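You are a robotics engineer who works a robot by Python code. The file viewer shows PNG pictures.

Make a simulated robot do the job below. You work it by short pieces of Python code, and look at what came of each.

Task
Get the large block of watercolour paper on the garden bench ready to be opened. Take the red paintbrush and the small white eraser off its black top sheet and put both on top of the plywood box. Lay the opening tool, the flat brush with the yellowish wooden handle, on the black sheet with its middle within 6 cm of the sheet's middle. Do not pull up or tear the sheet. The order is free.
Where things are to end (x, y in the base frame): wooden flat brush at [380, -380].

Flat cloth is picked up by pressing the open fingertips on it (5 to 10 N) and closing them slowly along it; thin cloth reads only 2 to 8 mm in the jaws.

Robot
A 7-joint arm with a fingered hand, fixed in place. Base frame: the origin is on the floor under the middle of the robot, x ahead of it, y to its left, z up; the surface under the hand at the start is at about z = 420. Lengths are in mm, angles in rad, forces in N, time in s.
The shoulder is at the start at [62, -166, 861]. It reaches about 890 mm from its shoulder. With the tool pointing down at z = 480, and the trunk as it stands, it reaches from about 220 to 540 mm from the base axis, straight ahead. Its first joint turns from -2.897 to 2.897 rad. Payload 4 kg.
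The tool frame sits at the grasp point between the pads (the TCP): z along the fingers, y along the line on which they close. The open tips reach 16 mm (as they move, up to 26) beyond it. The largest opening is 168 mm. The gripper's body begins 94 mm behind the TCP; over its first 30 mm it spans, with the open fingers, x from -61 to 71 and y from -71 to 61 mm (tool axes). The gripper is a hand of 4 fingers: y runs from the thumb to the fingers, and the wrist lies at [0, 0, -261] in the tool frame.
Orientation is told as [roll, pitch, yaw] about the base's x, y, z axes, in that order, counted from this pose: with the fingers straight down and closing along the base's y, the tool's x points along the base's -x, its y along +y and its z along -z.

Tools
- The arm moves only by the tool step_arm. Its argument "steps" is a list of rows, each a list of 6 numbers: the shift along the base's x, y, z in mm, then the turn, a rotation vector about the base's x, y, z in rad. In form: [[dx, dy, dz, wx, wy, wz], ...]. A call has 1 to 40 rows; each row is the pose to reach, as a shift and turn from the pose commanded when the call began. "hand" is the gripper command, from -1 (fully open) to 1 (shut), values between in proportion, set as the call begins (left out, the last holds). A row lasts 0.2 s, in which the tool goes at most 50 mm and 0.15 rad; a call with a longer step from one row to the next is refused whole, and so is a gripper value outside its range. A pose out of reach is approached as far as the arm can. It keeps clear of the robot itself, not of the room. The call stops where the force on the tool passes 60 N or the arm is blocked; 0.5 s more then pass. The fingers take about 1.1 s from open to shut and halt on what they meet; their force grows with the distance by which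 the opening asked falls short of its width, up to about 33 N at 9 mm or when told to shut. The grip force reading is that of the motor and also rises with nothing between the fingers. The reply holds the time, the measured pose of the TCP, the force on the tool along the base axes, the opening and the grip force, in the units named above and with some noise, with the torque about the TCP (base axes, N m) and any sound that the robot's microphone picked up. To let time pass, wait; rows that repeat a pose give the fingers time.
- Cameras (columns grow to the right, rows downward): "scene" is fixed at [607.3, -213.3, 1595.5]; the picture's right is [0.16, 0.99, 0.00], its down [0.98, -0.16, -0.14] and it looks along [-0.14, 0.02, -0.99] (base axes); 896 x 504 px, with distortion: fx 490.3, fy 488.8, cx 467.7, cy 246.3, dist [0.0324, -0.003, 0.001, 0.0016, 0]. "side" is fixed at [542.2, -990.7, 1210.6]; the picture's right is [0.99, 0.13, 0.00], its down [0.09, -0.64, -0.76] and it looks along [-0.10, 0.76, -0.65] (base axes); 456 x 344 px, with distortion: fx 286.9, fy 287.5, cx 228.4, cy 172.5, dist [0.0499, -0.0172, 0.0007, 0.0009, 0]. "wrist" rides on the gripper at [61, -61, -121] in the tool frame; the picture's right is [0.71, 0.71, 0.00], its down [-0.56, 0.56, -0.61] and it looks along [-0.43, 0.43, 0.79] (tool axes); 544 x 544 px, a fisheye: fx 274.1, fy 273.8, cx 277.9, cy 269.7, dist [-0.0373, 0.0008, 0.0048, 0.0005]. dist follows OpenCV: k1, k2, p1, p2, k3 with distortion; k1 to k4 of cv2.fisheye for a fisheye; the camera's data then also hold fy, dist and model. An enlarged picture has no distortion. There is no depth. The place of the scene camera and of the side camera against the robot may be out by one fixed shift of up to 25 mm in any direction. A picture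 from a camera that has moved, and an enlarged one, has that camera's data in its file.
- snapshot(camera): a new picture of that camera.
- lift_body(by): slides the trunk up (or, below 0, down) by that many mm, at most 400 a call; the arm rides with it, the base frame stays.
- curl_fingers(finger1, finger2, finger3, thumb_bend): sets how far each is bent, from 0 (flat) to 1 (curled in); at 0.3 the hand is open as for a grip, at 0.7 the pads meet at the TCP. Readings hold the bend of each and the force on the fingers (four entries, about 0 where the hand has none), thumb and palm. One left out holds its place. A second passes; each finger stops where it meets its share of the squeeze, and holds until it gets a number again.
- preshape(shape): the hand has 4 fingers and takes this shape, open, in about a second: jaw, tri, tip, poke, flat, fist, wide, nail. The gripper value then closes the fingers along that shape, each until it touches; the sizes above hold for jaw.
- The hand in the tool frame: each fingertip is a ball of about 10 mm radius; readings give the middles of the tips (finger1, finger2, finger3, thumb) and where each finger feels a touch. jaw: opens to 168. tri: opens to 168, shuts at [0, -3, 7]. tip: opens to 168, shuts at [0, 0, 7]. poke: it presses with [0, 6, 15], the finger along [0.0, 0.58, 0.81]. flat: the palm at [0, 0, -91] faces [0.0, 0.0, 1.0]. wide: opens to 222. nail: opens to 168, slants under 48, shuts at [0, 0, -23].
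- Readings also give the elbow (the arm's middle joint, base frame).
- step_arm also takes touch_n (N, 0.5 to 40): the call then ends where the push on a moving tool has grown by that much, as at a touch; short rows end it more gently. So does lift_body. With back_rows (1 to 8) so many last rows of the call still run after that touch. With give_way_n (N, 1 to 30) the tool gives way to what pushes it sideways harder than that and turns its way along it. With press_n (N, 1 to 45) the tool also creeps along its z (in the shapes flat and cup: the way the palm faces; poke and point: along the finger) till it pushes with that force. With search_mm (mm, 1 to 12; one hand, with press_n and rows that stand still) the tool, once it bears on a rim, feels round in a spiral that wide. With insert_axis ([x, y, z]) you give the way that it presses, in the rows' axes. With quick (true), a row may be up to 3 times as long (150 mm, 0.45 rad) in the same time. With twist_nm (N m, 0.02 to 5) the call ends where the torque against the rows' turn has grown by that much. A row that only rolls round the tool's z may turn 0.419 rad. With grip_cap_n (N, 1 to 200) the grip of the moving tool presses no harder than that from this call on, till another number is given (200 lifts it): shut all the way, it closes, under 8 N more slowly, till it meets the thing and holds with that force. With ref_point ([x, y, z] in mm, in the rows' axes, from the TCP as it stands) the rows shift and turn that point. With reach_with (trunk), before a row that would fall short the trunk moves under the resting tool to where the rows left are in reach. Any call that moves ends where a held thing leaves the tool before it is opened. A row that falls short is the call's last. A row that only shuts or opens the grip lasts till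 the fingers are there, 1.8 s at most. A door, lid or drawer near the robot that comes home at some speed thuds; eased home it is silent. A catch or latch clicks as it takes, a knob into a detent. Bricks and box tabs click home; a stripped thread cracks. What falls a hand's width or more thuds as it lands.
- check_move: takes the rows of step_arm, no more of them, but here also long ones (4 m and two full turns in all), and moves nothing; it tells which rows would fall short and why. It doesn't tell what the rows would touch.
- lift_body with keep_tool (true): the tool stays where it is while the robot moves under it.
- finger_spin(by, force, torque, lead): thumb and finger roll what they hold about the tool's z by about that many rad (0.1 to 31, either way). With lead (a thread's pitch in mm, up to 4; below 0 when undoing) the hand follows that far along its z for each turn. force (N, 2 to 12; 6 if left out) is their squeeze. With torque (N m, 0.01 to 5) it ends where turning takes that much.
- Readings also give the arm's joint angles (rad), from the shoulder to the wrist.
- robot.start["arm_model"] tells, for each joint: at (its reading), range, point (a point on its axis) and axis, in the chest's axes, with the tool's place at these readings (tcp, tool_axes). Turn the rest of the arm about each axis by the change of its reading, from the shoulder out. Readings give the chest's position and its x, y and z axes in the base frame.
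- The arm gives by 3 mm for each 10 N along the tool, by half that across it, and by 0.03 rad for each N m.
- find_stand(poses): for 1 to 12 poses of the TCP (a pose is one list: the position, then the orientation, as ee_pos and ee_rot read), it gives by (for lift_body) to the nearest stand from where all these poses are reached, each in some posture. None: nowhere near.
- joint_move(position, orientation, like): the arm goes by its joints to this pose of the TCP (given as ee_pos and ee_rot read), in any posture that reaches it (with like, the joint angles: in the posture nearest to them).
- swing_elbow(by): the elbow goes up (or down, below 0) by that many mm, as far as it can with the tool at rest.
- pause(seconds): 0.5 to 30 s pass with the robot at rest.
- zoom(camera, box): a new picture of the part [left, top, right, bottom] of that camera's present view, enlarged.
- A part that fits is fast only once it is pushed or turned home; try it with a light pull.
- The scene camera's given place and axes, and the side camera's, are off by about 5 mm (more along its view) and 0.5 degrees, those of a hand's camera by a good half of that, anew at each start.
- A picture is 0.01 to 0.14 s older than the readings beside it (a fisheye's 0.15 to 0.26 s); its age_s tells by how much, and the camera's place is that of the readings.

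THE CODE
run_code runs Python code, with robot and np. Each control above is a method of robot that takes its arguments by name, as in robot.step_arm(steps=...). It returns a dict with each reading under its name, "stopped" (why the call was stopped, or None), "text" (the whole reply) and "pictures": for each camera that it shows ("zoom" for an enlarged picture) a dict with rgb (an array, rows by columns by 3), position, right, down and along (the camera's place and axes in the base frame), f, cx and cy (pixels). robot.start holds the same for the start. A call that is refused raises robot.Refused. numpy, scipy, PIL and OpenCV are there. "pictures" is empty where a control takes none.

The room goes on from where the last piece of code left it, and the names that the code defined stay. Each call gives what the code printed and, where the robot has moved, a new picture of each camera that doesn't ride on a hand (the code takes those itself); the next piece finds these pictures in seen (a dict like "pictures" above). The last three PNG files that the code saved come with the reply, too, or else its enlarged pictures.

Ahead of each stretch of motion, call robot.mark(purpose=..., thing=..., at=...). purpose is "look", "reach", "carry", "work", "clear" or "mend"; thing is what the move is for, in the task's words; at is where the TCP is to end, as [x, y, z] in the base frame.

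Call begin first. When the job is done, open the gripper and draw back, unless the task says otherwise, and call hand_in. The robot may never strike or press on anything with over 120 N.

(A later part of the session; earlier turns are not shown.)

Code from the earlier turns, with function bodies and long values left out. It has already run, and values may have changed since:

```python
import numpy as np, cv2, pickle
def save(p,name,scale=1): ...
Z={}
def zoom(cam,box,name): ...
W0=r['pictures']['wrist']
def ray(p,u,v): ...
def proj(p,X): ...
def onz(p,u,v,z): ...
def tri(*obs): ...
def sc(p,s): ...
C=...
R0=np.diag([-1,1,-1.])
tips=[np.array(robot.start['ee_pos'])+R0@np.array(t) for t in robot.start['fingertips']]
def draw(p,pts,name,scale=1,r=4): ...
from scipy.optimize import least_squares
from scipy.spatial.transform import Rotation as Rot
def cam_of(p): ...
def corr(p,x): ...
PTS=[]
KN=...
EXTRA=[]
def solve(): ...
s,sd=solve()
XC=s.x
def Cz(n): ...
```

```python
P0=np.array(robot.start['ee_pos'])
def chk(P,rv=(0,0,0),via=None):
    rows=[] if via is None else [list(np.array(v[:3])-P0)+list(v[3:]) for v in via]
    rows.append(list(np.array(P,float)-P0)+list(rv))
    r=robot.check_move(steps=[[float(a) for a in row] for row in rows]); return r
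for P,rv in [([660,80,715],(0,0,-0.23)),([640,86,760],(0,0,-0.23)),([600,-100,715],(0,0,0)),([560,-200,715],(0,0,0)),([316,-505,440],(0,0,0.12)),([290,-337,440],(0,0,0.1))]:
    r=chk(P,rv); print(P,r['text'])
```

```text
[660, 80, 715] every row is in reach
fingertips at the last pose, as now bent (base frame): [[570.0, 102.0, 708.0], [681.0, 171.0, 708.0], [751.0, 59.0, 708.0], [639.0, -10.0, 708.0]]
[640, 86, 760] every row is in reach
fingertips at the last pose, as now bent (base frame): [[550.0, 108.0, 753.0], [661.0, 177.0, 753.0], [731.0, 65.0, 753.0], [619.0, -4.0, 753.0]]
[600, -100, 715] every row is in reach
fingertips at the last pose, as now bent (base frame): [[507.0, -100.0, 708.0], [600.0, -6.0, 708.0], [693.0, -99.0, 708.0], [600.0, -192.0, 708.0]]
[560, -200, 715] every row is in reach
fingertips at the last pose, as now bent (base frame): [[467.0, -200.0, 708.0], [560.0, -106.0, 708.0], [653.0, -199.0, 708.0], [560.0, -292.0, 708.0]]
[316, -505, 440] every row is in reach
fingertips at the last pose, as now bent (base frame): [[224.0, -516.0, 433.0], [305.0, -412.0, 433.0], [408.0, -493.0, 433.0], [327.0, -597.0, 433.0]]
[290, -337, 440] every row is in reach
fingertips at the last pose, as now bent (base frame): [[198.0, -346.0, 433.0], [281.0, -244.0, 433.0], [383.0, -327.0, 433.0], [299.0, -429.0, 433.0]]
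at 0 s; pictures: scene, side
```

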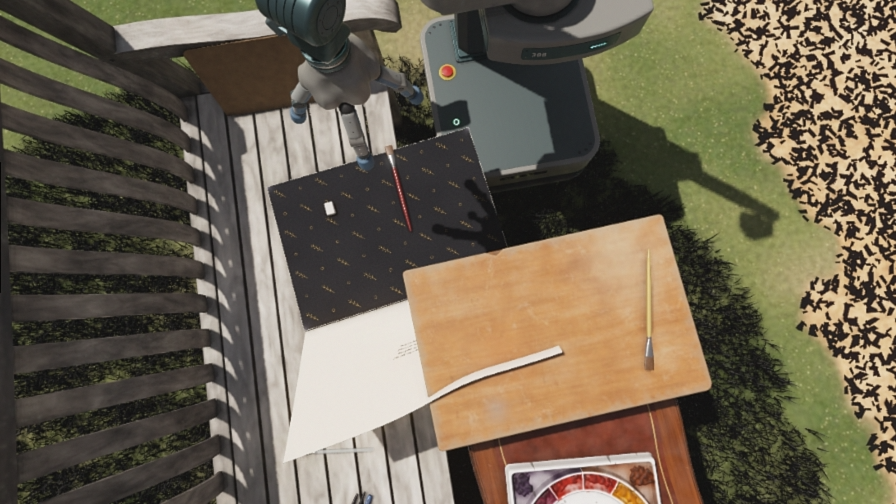

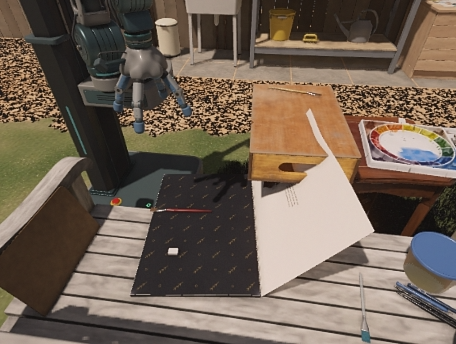

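```python
from scipy.interpolate import PchipInterpolator, CubicSpline
LAST=robot.start
def show(r):
    for k in('stopped','time_s','ee_pos','ee_rot','ft_force','moment','finger_gap','grasp_force','bend','finger forces','fingertips','joint angles','elbow','chest position'):
        if k in r: print(' ',k,r[k])
    ex=[l for l in r['text'].split('\n') if not any(l.startswith(k) for k in('time_s','ee_pos','ee_rot','ft_force','moment','finger_gap','grasp_force','bend','finger forces','fingertips','joint angles','elbow','chest','shape','trunk'))]
    print(' ',ex)
def path(p0,yaw0,wps,yaw1,vmax=44,acc=14,rad=70):
    """rounded polyline from p0 through wps, eased; rows relative to p0"""
    pts=[np.array(p0,float)]+[np.array(w,float) for w in wps]
    dense=[pts[0]]
    for i in range(1,len(pts)-1):
        a,b,c=pts[i-1],pts[i],pts[i+1]
        la,lc=np.linalg.norm(b-a),np.linalg.norm(c-b)
        ra=min(rad,la*(0.8 if i==1 else .5)); rc=min(rad,lc*(0.8 if i==len(pts)-2 else .5))
        s=b+(a-b)/la*ra; e=b+(c-b)/lc*rc
        for t in np.linspace(0,1,25): dense.append((1-t)**2*s+2*t*(1-t)*b+t*t*e)
    dense.append(pts[-1]); dense=np.array(dense)
    S=np.r_[0,np.cumsum(np.linalg.norm(np.diff(dense,axis=0),axis=1))]; L=S[-1]
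    n=1
    while True:
        v=np.array([min(vmax,acc*(i+.7),acc*(n-i-.3)) for i in range(n)])
        if v.sum()>=L and abs(yaw1-yaw0)*v.max()/v.sum()<0.14: break
        n+=1
    s=np.cumsum(v)/v.sum()*L
    P=np.array([np.interp(s,S,dense[:,k]) for k in range(3)]).T
    return [[float(a) for a in (*(P[i]-pts[0]),0,0,(yaw1-yaw0)*s[i]/L)] for i in range(n)]
CMD=np.array([262.0,-344.3,839.3]); YAW=0.0
def go(wps,yaw=None,vmax=44,acc=14,rad=70,**kw):
    global CMD,YAW,LAST
    if yaw is None: yaw=YAW
    rows=path(CMD,YAW,wps,yaw,vmax,acc,rad)
    r=robot.step_arm(steps=rows,**kw); LAST=r
    if r['stopped'] is None and 'press_n' not in kw: CMD=np.array(wps[-1],float); YAW=yaw
    else: CMD=np.array(r['ee_pos']); YAW=r['ee_rot'][2]
    show(r); return r
robot.mark(purpose='reach',thing='red paintbrush',at=[290,-337,435])
r=robot.preshape(shape='nail'); show(r)
r=go([[290,-337.4,620],[290,-337.4,520]],yaw=0.095,hand=0.74)
r=robot.snapshot(camera='wrist'); Z['W1']=r['pictures']['wrist']; save(Z['W1'],'w.png',1.5)
```

```text
stopped None
  time_s 0.9
  ee_pos [261.9, -344.7, 839.6]
  ee_rot [0.001, 0.001, -0.001]
  ft_force [0.3, -0.2, -0.3]
  moment [-0.03, 0.03, -0.02]
  finger_gap 168.1
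  grasp_force 0.0
  bend [0.08, 0.3, 0.08, 0.3]
  finger forces [0.0, 0.0, 0.0, 0.1, 0.0, 0.0]
  fingertips [[120.0, 0.3, -8.4], [-0.5, 93.1, 7.2], [-120.0, -0.9, -9.7], [0.3, -93.0, 6.4]]
  joint angles [1.557, -0.827, -0.14, 2.211, 0.0, 1.07, -2.3]
  elbow [63.1, -161.7, 1203.9]
  chest position [-1.0, -1.3, 940.8]
  []
  stopped None
  time_s 3.6
  ee_pos [293.0, -338.4, 519.3]
  ee_rot [0.002, -0.003, 0.089]
  ft_force [0.0, 0.4, 0.2]
  moment [-0.02, -0.02, 0.04]
  finger_gap 21.5
  grasp_force 0.1
  bend [0.07, 0.74, 0.06, 0.51]
  finger forces [0.1, 0.0, 0.0, 0.1, 0.0, 0.0]
  fingertips [[121.9, 0.4, -10.5], [-0.3, 18.2, -25.9], [-122.4, 0.3, -10.3], [-0.1, -17.9, -25.1]]
  joint angles [1.447, -0.757, 0.946, 2.183, -0.003, 0.01, -2.349]
  elbow [261.2, -311.8, 1062.3]
  chest position [-1.0, -1.3, 940.8]
  ["joints allow a turn about the tool's z of: [5.934, -0.698]"]
at 4 s; pictures: scene, side, w.png
```

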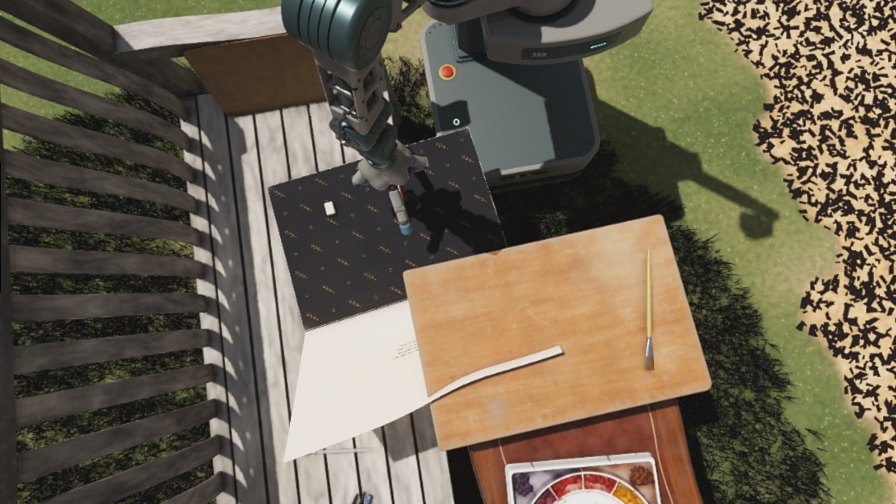

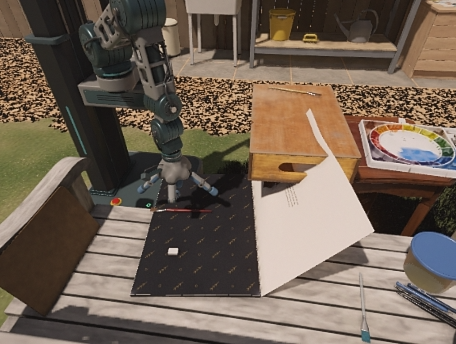

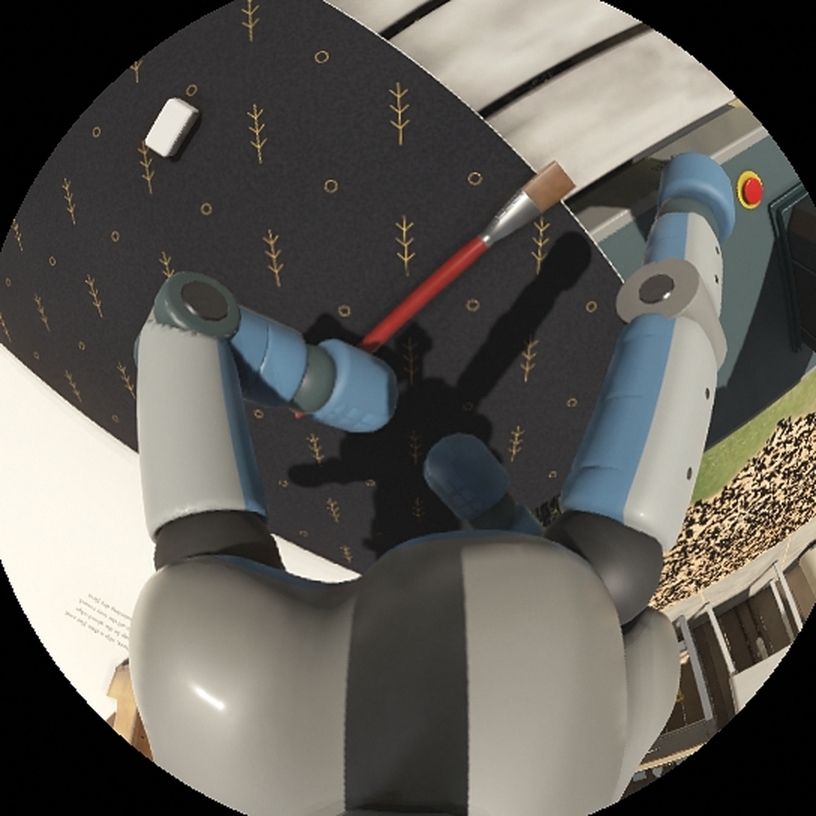

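```python
zoom('side',[125,140,230,220],'s7'); save(Z['s7'],'s7.png',2.2)
zoom('scene',[340,130,450,250],'z7')
r=robot.zoom(camera='wrist',box=[180,180,380,380]); p=r['pictures']['zoom']; Z['w2']=p; save(p,'w2.png',1.5)
print(r['text'])
```

```text
s7 {'position': array([ 542.2, -990.7, 1210.6]), 'right': array([1. , 0.1, 0. ]), 'down': array([ 0.1, -0.6, -0.8]), 'along': array([-0.1,  0.8, -0.6]), 'f': 1248.8, 'cx': 448.3, 'cy': 140.9, 'age_s': 0.074, 'rgb': (347, 456, 3)}
z7 {'position': array([ 607.3, -213.3, 1595.5]), 'right': array([0.2, 1. , 0. ]), 'down': array([ 1. , -0.2, -0.1]), 'along': array([-0.1,  0. , -1. ]), 'f': 2062.1, 'cx': 753.4, 'cy': 490.1, 'age_s': 0.055, 'rgb': (506, 896, 3)}
2.41 times; it has an f, cx and cy of its own
at 4 s; pictures: s7.png, z7.png, w2.png
```

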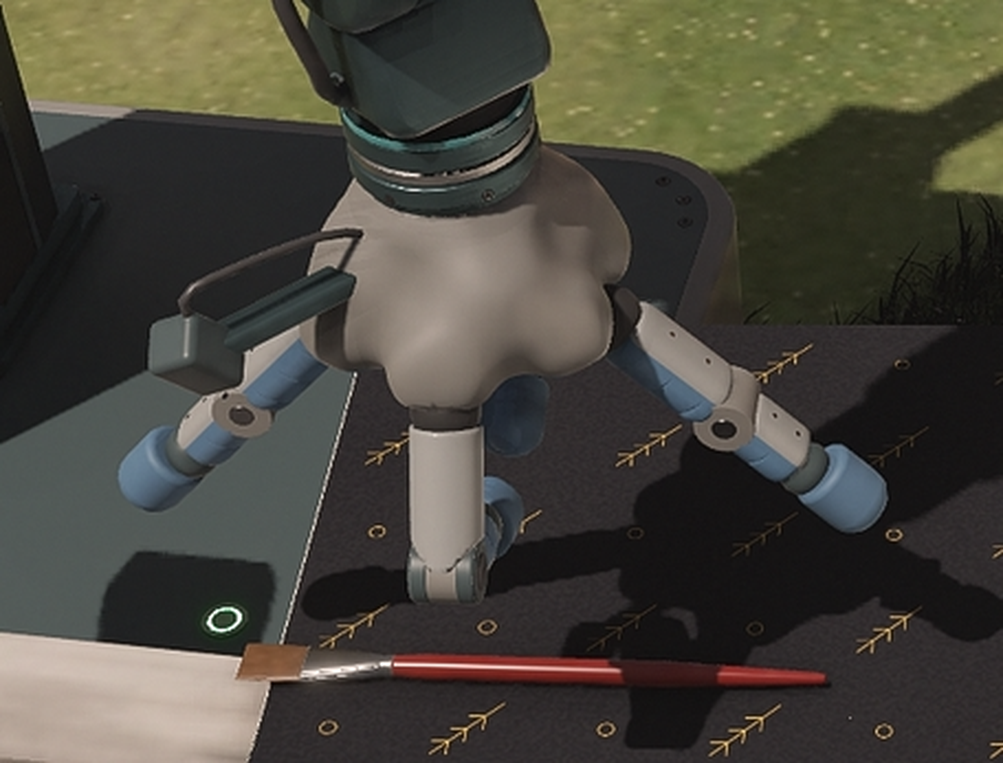

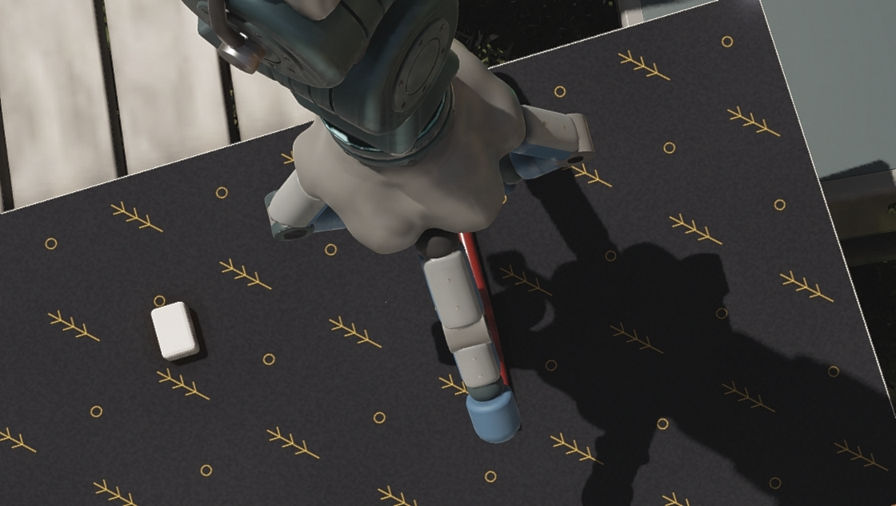

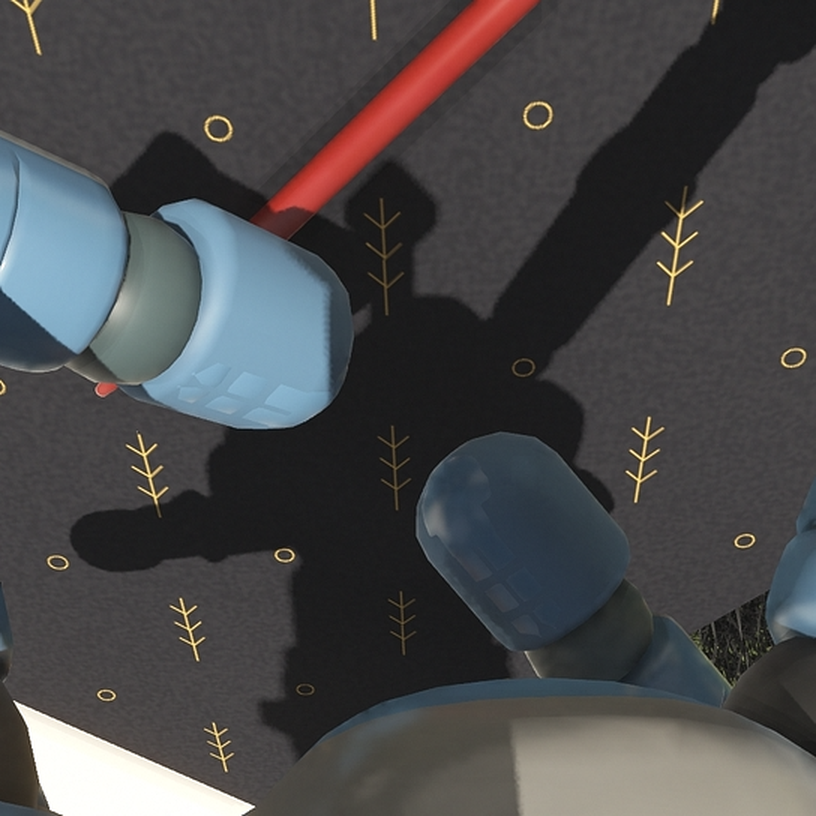

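```python
for i,u in [(0,(191,90)),(1,(322,57)),(2,(206,209)),(3,(331,186)),(4,(475,178)),(5,(344,311)),(7,(473,305))]:
    PTS[i][0].append(('W1',sc(u,1.5)))
PTS[5][0].append(('w2',sc((218,128),1.5)))
PTS[7][0].append(('w2',sc((538,115),1.5)))
PTS[13][0].append(('W1',sc((487,239),1.5)))
PTS[12][0].append(('w2',sc((101,391),1.5)))
s,sd=solve(); XC=s.x
print('cost',s.cost,len(s.fun)); 
with np.printoptions(precision=4):
    print(XC[:25]); print(sd[:25])
print(np.c_[XC[25:].reshape(-1,3),sd[25:].reshape(-1,3)])
print(np.abs(s.fun).max())
zs=XC[22]
print('red from wrist',[onz(Cz('W1'),*sc(u,1.5),zs+5.3) for u in [(487,239),(430,287),(375,338),(566,173)]])
print('tips',[ (proj(Cz('w2'),np.array(LAST['ee_pos'])+Rot.from_euler('xyz',LAST['ee_rot']).as_matrix()@R0@np.array(t))+.5)*1.5 for t in LAST['fingertips']])
```

```text
cost 22.81735228558315 180
[ 13.1253 -11.2823 -11.2597   0.664   -2.07    -1.3496  -0.0004  -0.0048
  -0.0093   0.4073   1.149    0.4304  -0.0003  -0.0004   0.0045   1.7947
  -1.4726  -0.805    0.0052   0.0058   0.0043   0.7447 429.2596   0.0004
   0.0015]
[3.3621 3.4024 4.0204 3.1071 3.201  3.1314 0.0024 0.0025 0.0027 3.1101
 3.209  3.1157 0.0028 0.0025 0.0027 0.7226 1.1738 1.4345 0.0011 0.0017
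 0.0023 1.7781 2.0504 0.0047 0.0039]
[[ 294.8 -514.2  429.2    0.9    0.9    2.1]
 [ 237.8 -470.3  429.     0.9    0.8    2.2]
 [ 339.3 -457.3  429.1    0.9    0.8    2.1]
 [ 282.1 -413.3  429.3    0.8    0.8    2.1]
 [ 224.8 -369.5  429.2    0.8    0.9    2.2]
 [ 326.4 -356.4  429.2    0.9    0.8    2.1]
 [ 383.7 -400.3  429.3    1.     0.9    2.1]
 [ 269.1 -312.5  429.2    0.8    0.9    2.1]
 [ 370.7 -299.4  429.5    1.     1.     2.1]
 [ 235.8 -649.9  428.7    1.2    1.1    2.4]
 [ 170.7 -146.5  429.4    1.3    1.6    2.4]
 [ 591.2 -603.   428.9    1.7    1.4    2.5]
 [ 403.1 -325.1  433.9    1.     0.9    2. ]
 [ 240.8 -340.5  433.5    0.8    0.9    2.3]
 [ 561.   112.1  711.6    1.7    2.3    3. ]
 [ 711.1   76.5  714.9    1.9    2.3    3. ]
 [ 766.    64.6  713.3    2.1    2.3    3. ]
 [  78.3 -164.8  250.2    1.5    1.8    3.6]]
1.848230034081969
red from wrist [array([ 239.9, -341.1,  434.6]), array([ 279.6, -338.2,  434.6]), array([ 322.9, -334.1,  434.6]), array([ 184.7, -346.8,  434.6])]
tips [array([1338. , -373.3]), array([468.9, 526.5]), array([-61.8, 730.2]), array([269.8, 376.9])]
at 4 s; pictures: none, as the robot has not moved
```

```python
robot.mark(purpose='reach',thing='red paintbrush',at=[290,-337,446])
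r=robot.preshape(shape='tip'); show(r)
r=go([[289,-336.7,468]],yaw=0.097,vmax=14,acc=7,hand=0.70)
r=robot.snapshot(camera='wrist'); Z['W2']=r['pictures']['wrist']; save(Z['W2'],'w.png',1.5)
zoom('side',[135,160,225,228],'s8'); save(Z['s8'],'s8.png',2.2)
```

```text
stopped None
  time_s 4.5
  ee_pos [293.0, -338.3, 519.4]
  ee_rot [0.002, -0.003, 0.089]
  ft_force [-0.1, -0.5, 0.1]
  moment [-0.03, -0.03, -0.03]
  finger_gap 164.4
  grasp_force 0.0
  bend [0.05, 0.32, 0.05, 0.31]
  finger forces [0.1, 0.1, 0.0, 0.0, 0.0, 0.0]
  fingertips [[123.8, -0.5, -13.4], [0.1, 88.9, 7.8], [-124.0, 0.2, -12.8], [0.2, -89.8, 7.9]]
  joint angles [1.447, -0.759, 0.944, 2.183, -0.003, 0.01, -2.349]
  elbow [261.2, -311.8, 1062.3]
  chest position [-1.0, -1.3, 940.8]
  []
  stopped None
  time_s 6.3
  ee_pos [289.8, -335.9, 467.4]
  ee_rot [0.003, -0.003, 0.099]
  ft_force [-0.5, 0.5, 0.5]
  moment [0.0, -0.01, 0.01]
  finger_gap 52.5
  grasp_force 0.0
  bend [0.05, 0.57, 0.05, 0.58]
  finger forces [0.0, 0.1, 0.0, 0.0, 0.0, 0.0]
  fingertips [[123.8, -0.5, -13.4], [-0.2, 37.5, 6.7], [-124.0, 0.2, -12.8], [-0.2, -36.5, 6.8]]
  joint angles [1.438, -0.744, 1.141, 2.073, -0.003, -0.075, -2.365]
  elbow [279.3, -327.8, 1016.3]
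  chest position [-1.0, -1.3, 940.8]
  ["joints allow a turn about the tool's z of: [5.934, -0.698]"]
s8 {'position': array([ 542.2, -990.7, 1210.6]), 'right': array([1. , 0.1, 0. ]), 'down': array([ 0.1, -0.6, -0.8]), 'along': array([-0.1,  0.8, -0.6]), 'f': 1460.0, 'cx': 473.2, 'cy': 64.4, 'age_s': 0.035, 'rgb': (347, 456, 3)}
at 7 s; pictures: scene, side, w.png, s8.png
```

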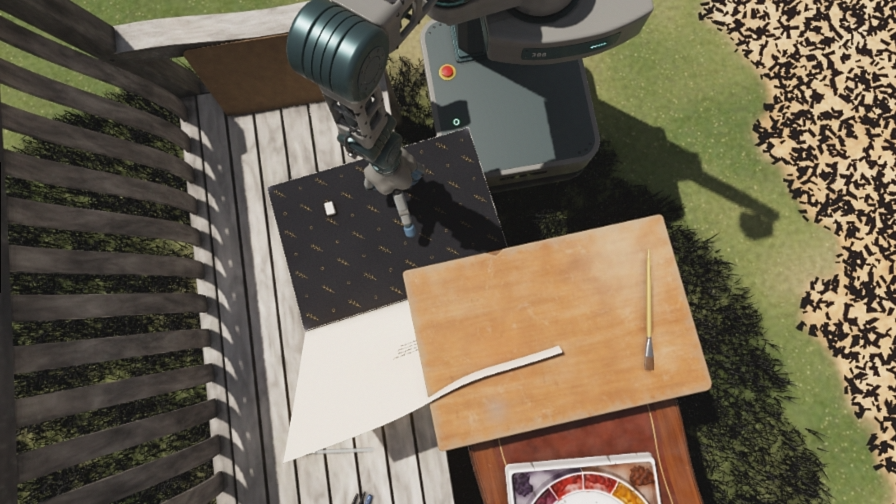

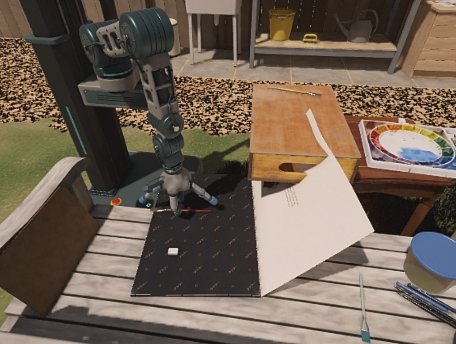

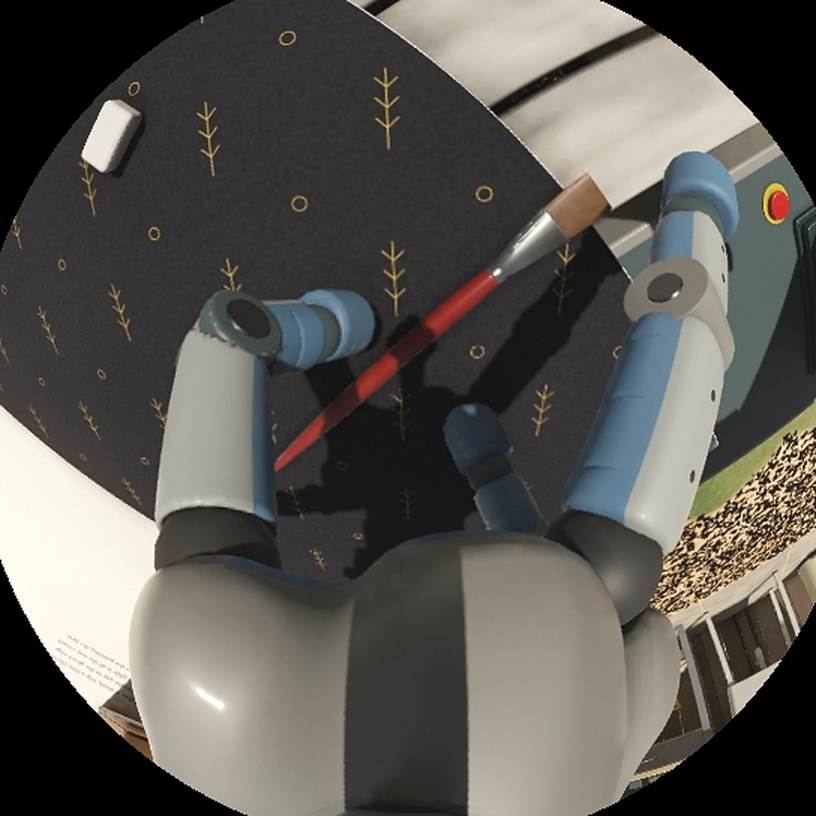

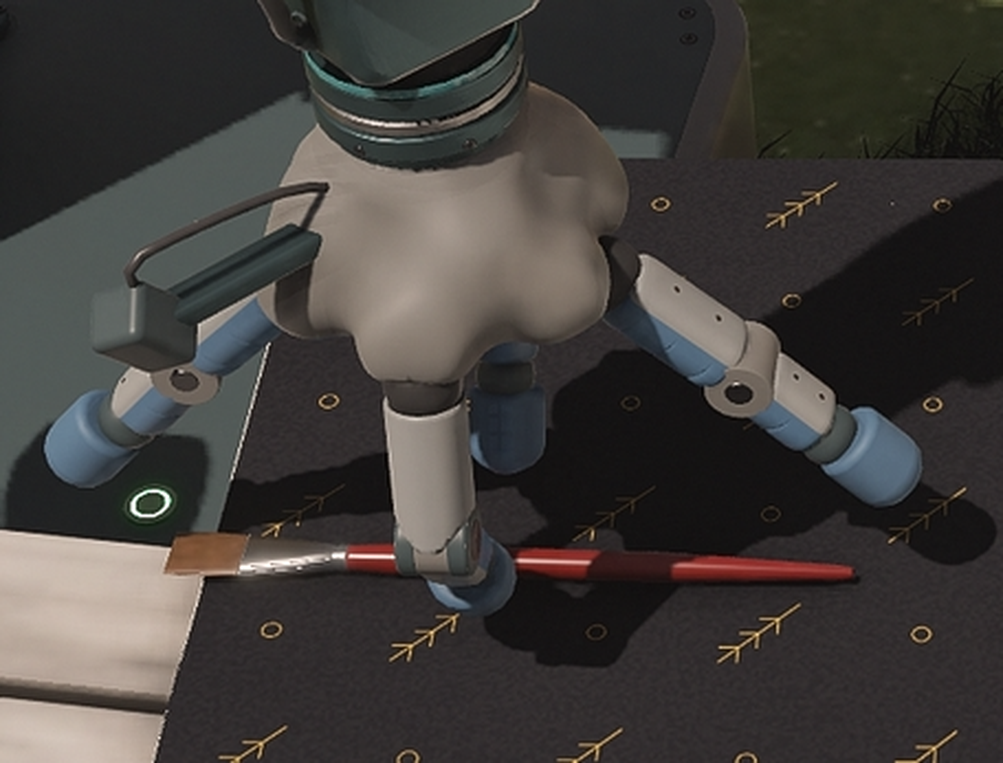

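```python
r=robot.snapshot(camera='wrist'); print(r.keys(), r['text']); Z['W2']=r['pictures']['wrist']; save(Z['W2'],'w.png',1.5)
for i,u in [(0,(134,89)),(1,(288,38)),(2,(153,233)),(3,(299,203)),(4,(484,193)),(7,(477,352))]:
    PTS[i][0].append(('W2',sc(u,1.5)))
PTS[13][0].append(('W2',sc((495,274),1.5)))
s,sd=solve(); XC=s.x
print('cost',s.cost,len(s.fun)); 
with np.printoptions(precision=4):
    print(XC[:25]); print(sd[:25])
print(np.c_[XC[25:].reshape(-1,3),sd[25:].reshape(-1,3)])
print(np.abs(s.fun).max())
zs=XC[22]
print('red from wrist',[onz(Cz('W2'),*sc(u,1.5),zs+5.3) for u in [(495,274),(440,319),(380,371),(285,460)]])
```

```text
dict_keys(['stopped', 'text', 'taken', 'pictures']) taken
cost 31.80806282558814 194
[ 12.5507 -11.3552 -10.9123   0.412   -2.1326  -1.1678  -0.0001  -0.006
  -0.0092   0.6124   1.2056   0.2771  -0.0002  -0.0016   0.0045   2.078
  -1.8205  -1.0994   0.0033   0.0046   0.004    0.6763 429.1876   0.0016
   0.001 ]
[3.3524 3.3529 3.9276 3.1043 3.1885 3.1202 0.0023 0.0024 0.0027 3.1072
 3.1935 3.1088 0.0028 0.0025 0.0027 0.7154 1.1676 1.4306 0.0009 0.0017
 0.0023 1.7782 1.9172 0.0045 0.0038]
[[ 295.4 -514.   429.     0.9    0.8    1.9]
 [ 238.4 -470.1  428.8    0.8    0.8    2. ]
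 [ 340.  -457.2  429.2    0.9    0.8    1.9]
 [ 282.7 -413.2  429.2    0.8    0.8    1.9]
 [ 225.4 -369.3  429.     0.8    0.8    2. ]
 [ 326.8 -356.3  429.     0.8    0.8    1.9]
 [ 384.3 -400.2  429.3    0.9    0.9    2. ]
 [ 269.5 -312.3  429.     0.8    0.9    2. ]
 [ 371.3 -299.3  429.4    0.9    0.9    2. ]
 [ 236.4 -649.8  428.6    1.2    1.     2.2]
 [ 171.2 -146.3  429.     1.3    1.5    2.3]
 [ 591.8 -602.9  429.2    1.6    1.4    2.3]
 [ 403.6 -324.9  433.7    0.9    0.9    1.9]
 [ 241.5 -340.4  433.7    0.8    0.9    2.1]
 [ 561.2  112.3  711.8    1.6    2.2    3. ]
 [ 711.4   76.7  715.3    1.8    2.2    3. ]
 [ 766.3   64.8  713.8    2.     2.3    3. ]
 [  79.  -164.6  249.8    1.5    1.6    3.3]]
1.823447242199149
red from wrist [array([ 242.3, -340.6,  434.5]), array([ 272.3, -338.2,  434.5]), array([ 309.2, -334.7,  434.5]), array([ 391. , -325.8,  434.5])]
at 7 s; pictures: w.png
```

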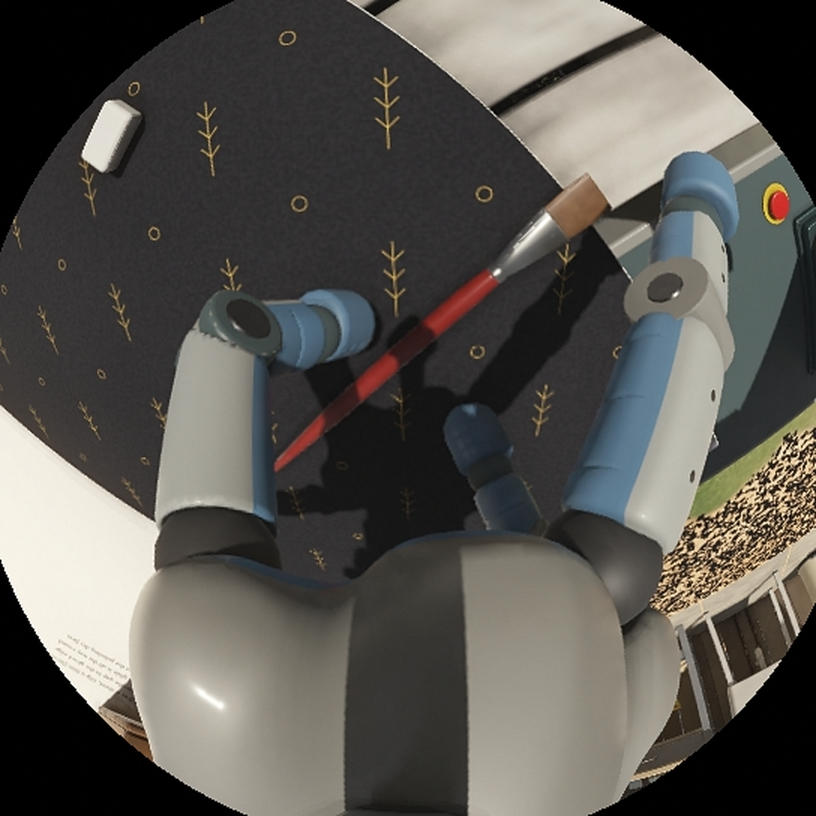

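```python
def tool2base(r,t): return np.array(r['ee_pos'])+Rot.from_euler('xyz',r['ee_rot']).as_matrix()@R0@np.array(t,float)
draw(Cz('W2'),[tool2base(LAST,t) for t in [[0,37,7],[0,-37,7],[0,22.5,7],[0,-22.5,7]]],'a.png',1.5)
print(LAST['text'])
```

```text
time_s: 6.3
ee_pos: [289.8, -335.9, 467.4]
ee_rot: [0.003, -0.003, 0.099]
ft_force: [-0.5, 0.5, 0.5]
moment: [0.0, -0.01, 0.01]
finger_gap: 52.5
grasp_force: 0.0
shape: tip
bend: [0.05, 0.57, 0.05, 0.58]
finger forces: [0.0, 0.1, 0.0, 0.0, 0.0, 0.0]
fingertips: [[123.8, -0.5, -13.4], [-0.2, 37.5, 6.7], [-124.0, 0.2, -12.8], [-0.2, -36.5, 6.8]]
joint angles: [1.438, -0.744, 1.141, 2.073, -0.003, -0.075, -2.365]
elbow: [279.3, -327.8, 1016.3]
joints allow a turn about the tool's z of: [5.934, -0.698]
trunk travel left (down, up): [-425.0, 165.0]
chest position: [-1.0, -1.3, 940.8]
chest axes: [[1.0, 0.0, 0.0], [0.0, 1.0, 0.0001], [0.0, -0.0001, 1.0]]
at 7 s; pictures: a.png
```

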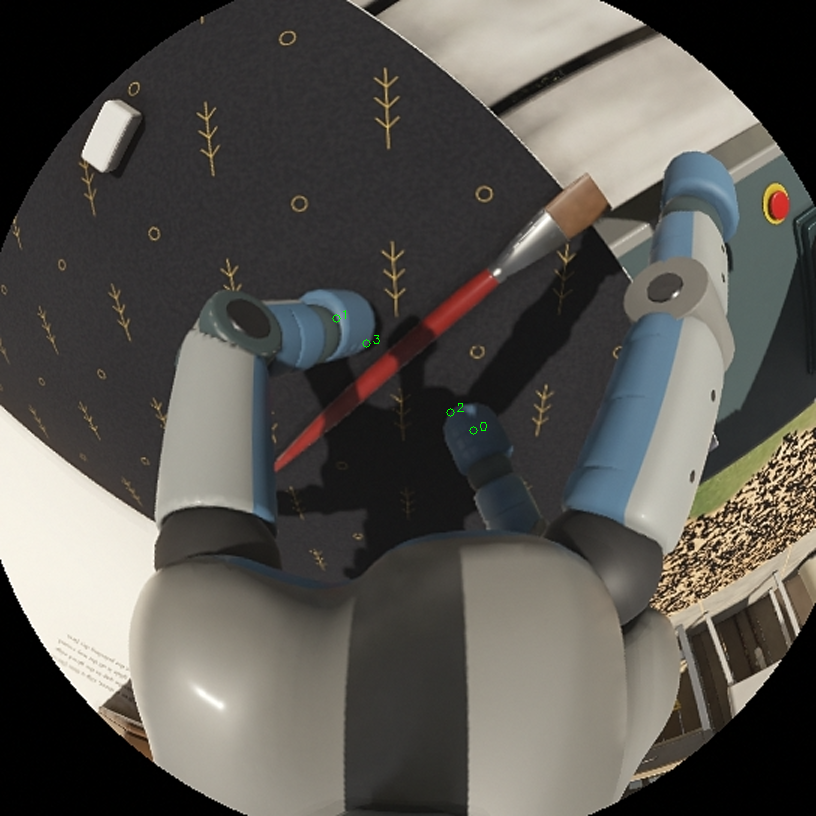

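```python
def descend(dz,touch=2.0,step=3.0,dxy=(0,0),**kw):
    global CMD,YAW,LAST
    n=int(np.ceil(dz/step)); rows=[[dxy[0]*min(1,(i+1)/3),dxy[1]*min(1,(i+1)/3),-dz*(i+1)/n,0,0,0] for i in range(n)]
    r=robot.step_arm(steps=rows,touch_n=touch,**kw); LAST=r
    if r['stopped'] is None: CMD=CMD+[dxy[0],dxy[1],-dz]
    else: CMD=np.array([CMD[0]+dxy[0],CMD[1]+dxy[1],r['ee_pos'][2]])
    show(r); return r
r=descend(28,touch=2.0,step=2.5,dxy=(0,-0.5),hand=0.76)
r=robot.snapshot(camera='wrist'); Z['W3']=r['pictures']['wrist']; save(Z['W3'],'w.png',1.5)
```

```text
stopped stopped in row 10: the force on the tool changed by as much as was asked; the commanded pose now lies on the row's line, as far along as the tool got
  time_s 9.0
  ee_pos [289.0, -337.3, 450.5]
  ee_rot [0.003, -0.003, 0.099]
  ft_force [-0.9, 0.3, 0.0]
  moment [0.03, -0.01, 0.01]
  finger_gap 19.6
  grasp_force 0.0
  bend [0.04, 0.65, 0.04, 0.65]
  finger forces [0.0, 0.1, 0.0, 0.0, 0.0, 0.0]
  fingertips [[123.8, -0.5, -13.4], [-0.2, 19.9, 7.6], [-124.0, 0.2, -12.8], [0.6, -18.9, 7.3]]
  joint angles [1.435, -0.731, 1.21, 2.019, -0.003, -0.091, -2.374]
  elbow [276.3, -332.3, 1002.4]
  chest position [-1.0, -1.3, 940.8]
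  ["joints allow a turn about the tool's z of: [5.934, -0.698]", "stopped in row 10: the force on the tool changed by as much as was asked; the commanded pose now lies on the row's line, as far along as the tool got"]
at 9 s; pictures: scene, side, w.png
```

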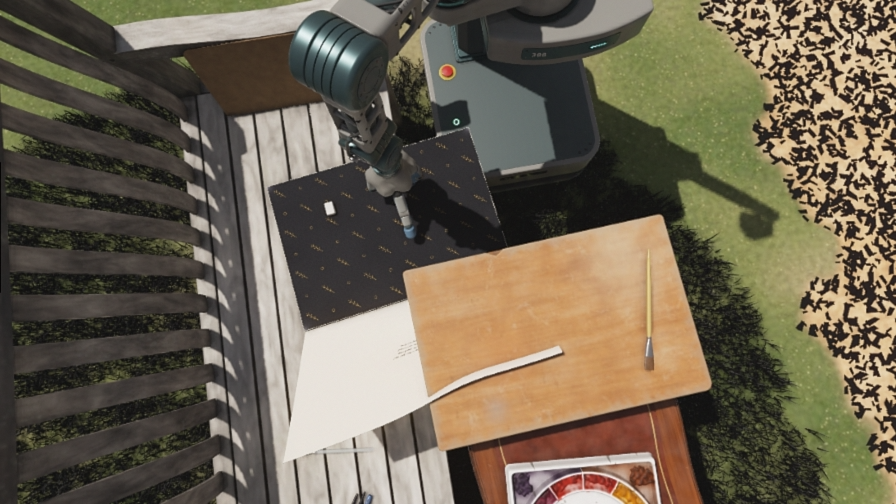

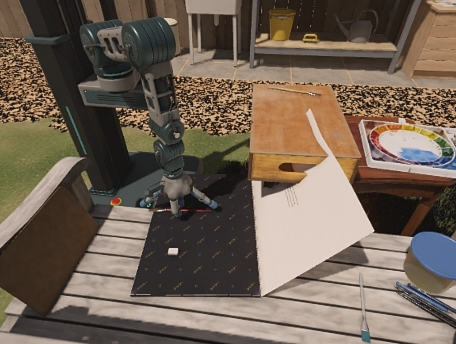

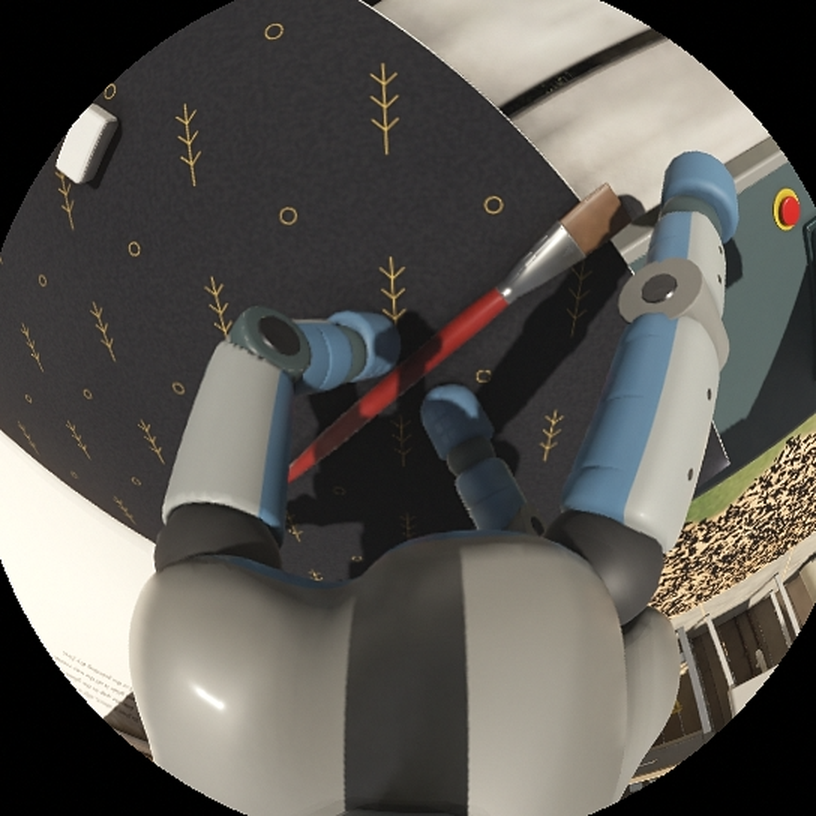

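```python
r=robot.step_arm(steps=[[0,0,0,0,0,0]],hand=1.0,grip_cap_n=8); LAST=r; show(r)
r=robot.zoom(camera='wrist',box=[200,170,360,330]); p=r['pictures']['zoom']; Z['w3']=p; save(p,'w3.png',1.5)
zoom('side',[150,180,216,230],'s9'); save(Z['s9'],'s9.png',2.2)
```

```text
stopped None
  time_s 9.8
  ee_pos [287.9, -338.7, 451.2]
  ee_rot [0.001, -0.007, 0.096]
  ft_force [0.5, 0.8, 3.2]
  moment [0.03, 0.0, -0.02]
  finger_gap 2.9
  grasp_force 1.8
  bend [0.04, 0.68, 0.04, 0.7]
  finger forces [0.0, 1.1, 0.0, 0.1, 1.7, 0.1]
  fingertips [[123.8, -0.5, -13.4], [-0.2, 12.1, 6.9], [-124.0, 0.2, -12.8], [-0.3, -12.4, 6.6]]
  joint angles [1.436, -0.73, 1.21, 2.018, -0.003, -0.089, -2.375]
  elbow [277.6, -334.2, 998.9]
  chest position [-1.0, -1.3, 940.9]
  ['mean force: [0.51, -0.34, 1.14]', 'touch: [-, [-0.5, 5.8, 11.2], -, [1.0, -6.2, 12.6]]', "joints allow a turn about the tool's z of: [5.934, -0.698]"]
s9 {'position': array([ 542.2, -990.7, 1210.6]), 'right': array([1. , 0.1, 0. ]), 'down': array([ 0.1, -0.6, -0.8]), 'along': array([-0.1,  0.8, -0.6]), 'f': 1988.0, 'cx': 541.6, 'cy': -50.6, 'age_s': 0.084, 'rgb': (347, 456, 3)}
at 10 s; pictures: scene, side, w3.png, s9.png
```

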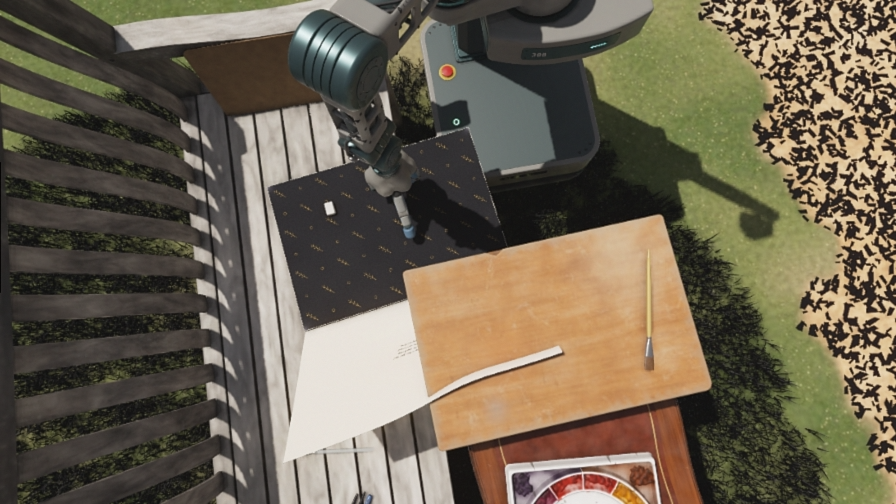

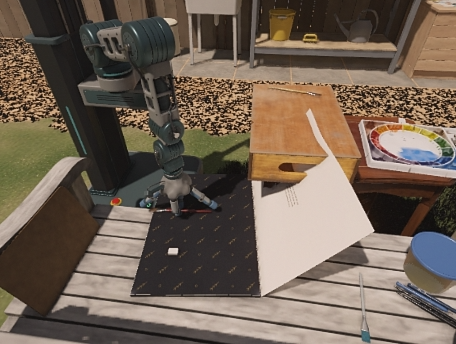

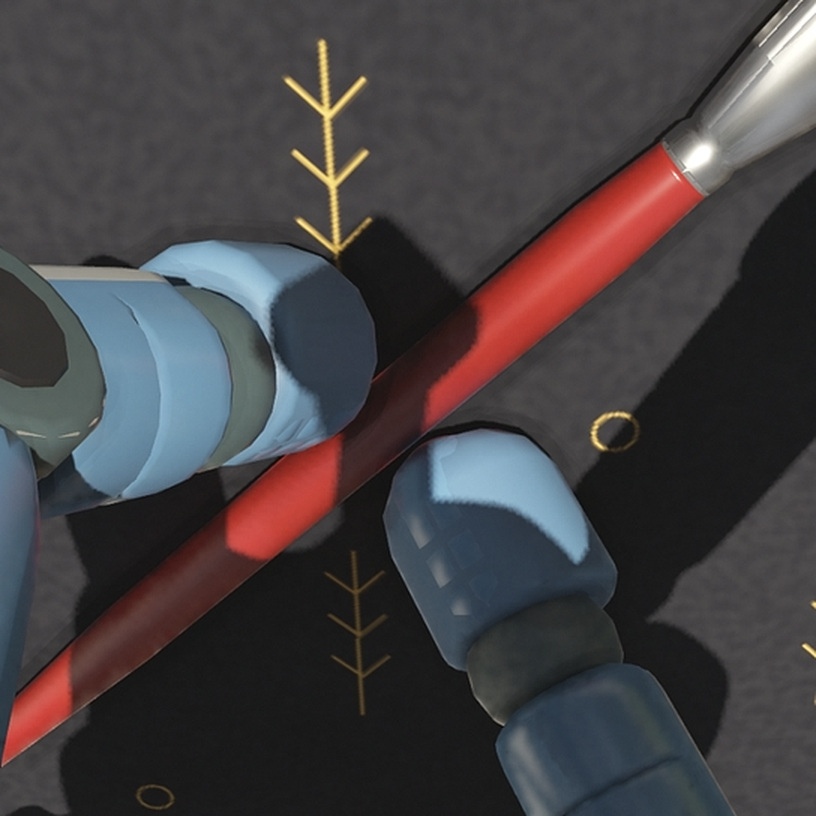

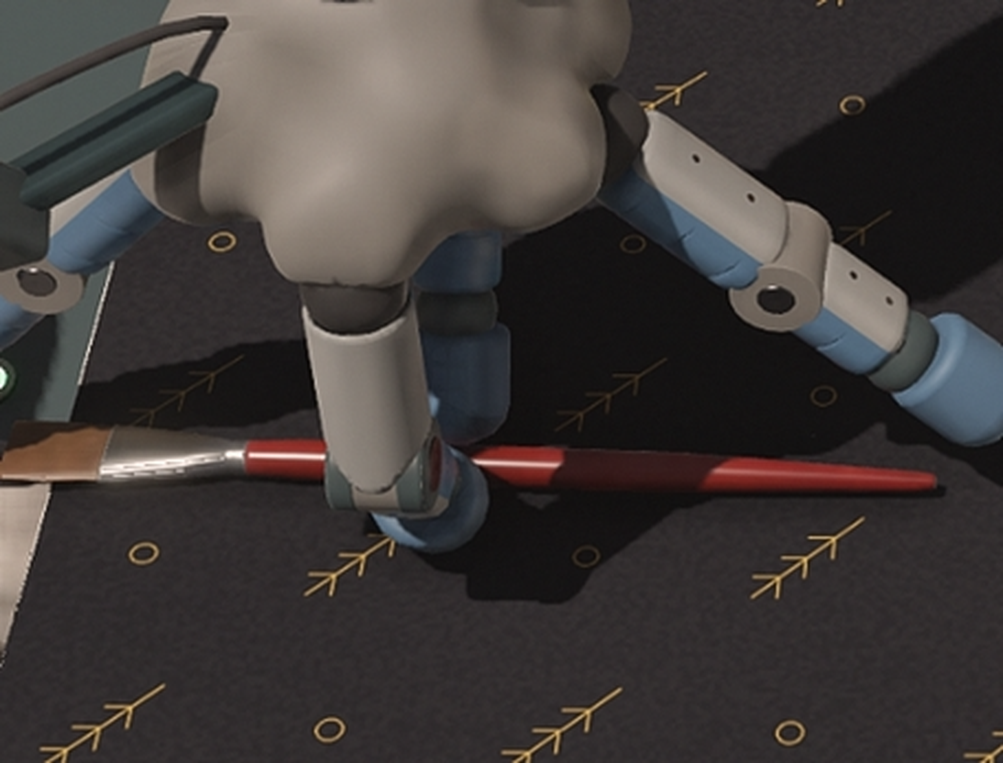

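```python
r=robot.pause(seconds=0.5); LAST=r; show(r)
r=robot.zoom(camera='wrist',box=[225,200,325,300]); p=r['pictures']['zoom']; Z['w4']=p; save(p,'w4.png',1.5)
draw(Cz('w4'),[tool2base(LAST,t) for t in [LAST['fingertips'][1],LAST['fingertips'][3],[0,0,17],[0,0,7]]],'a.png',1.5)
```

```text
stopped None
  time_s 10.3
  ee_pos [288.7, -338.6, 452.9]
  ee_rot [0.002, -0.003, 0.099]
  ft_force [0.7, 0.4, 7.0]
  moment [0.02, -0.04, -0.01]
  finger_gap 0.0
  grasp_force 5.3
  bend [0.08, 0.71, 0.08, 0.71]
  finger forces [0.0, 5.5, 0.0, 0.1, 5.1, 0.0]
  fingertips [[119.8, -0.1, -9.3], [-0.7, 8.4, 6.6], [-120.3, 0.4, -8.0], [-0.4, -7.9, 5.0]]
  joint angles [1.436, -0.731, 1.204, 2.021, -0.003, -0.086, -2.375]
  elbow [280.5, -333.5, 1003.4]
  chest position [-1.2, -1.0, 941.0]
  ['mean force: [-0.31, 0.51, 3.84]', 'touch: [-, [0.7, 3.2, 11.3], -, [0.4, -1.9, 10.6]]']
at 10 s; pictures: scene, side, w4.png, a.png
```

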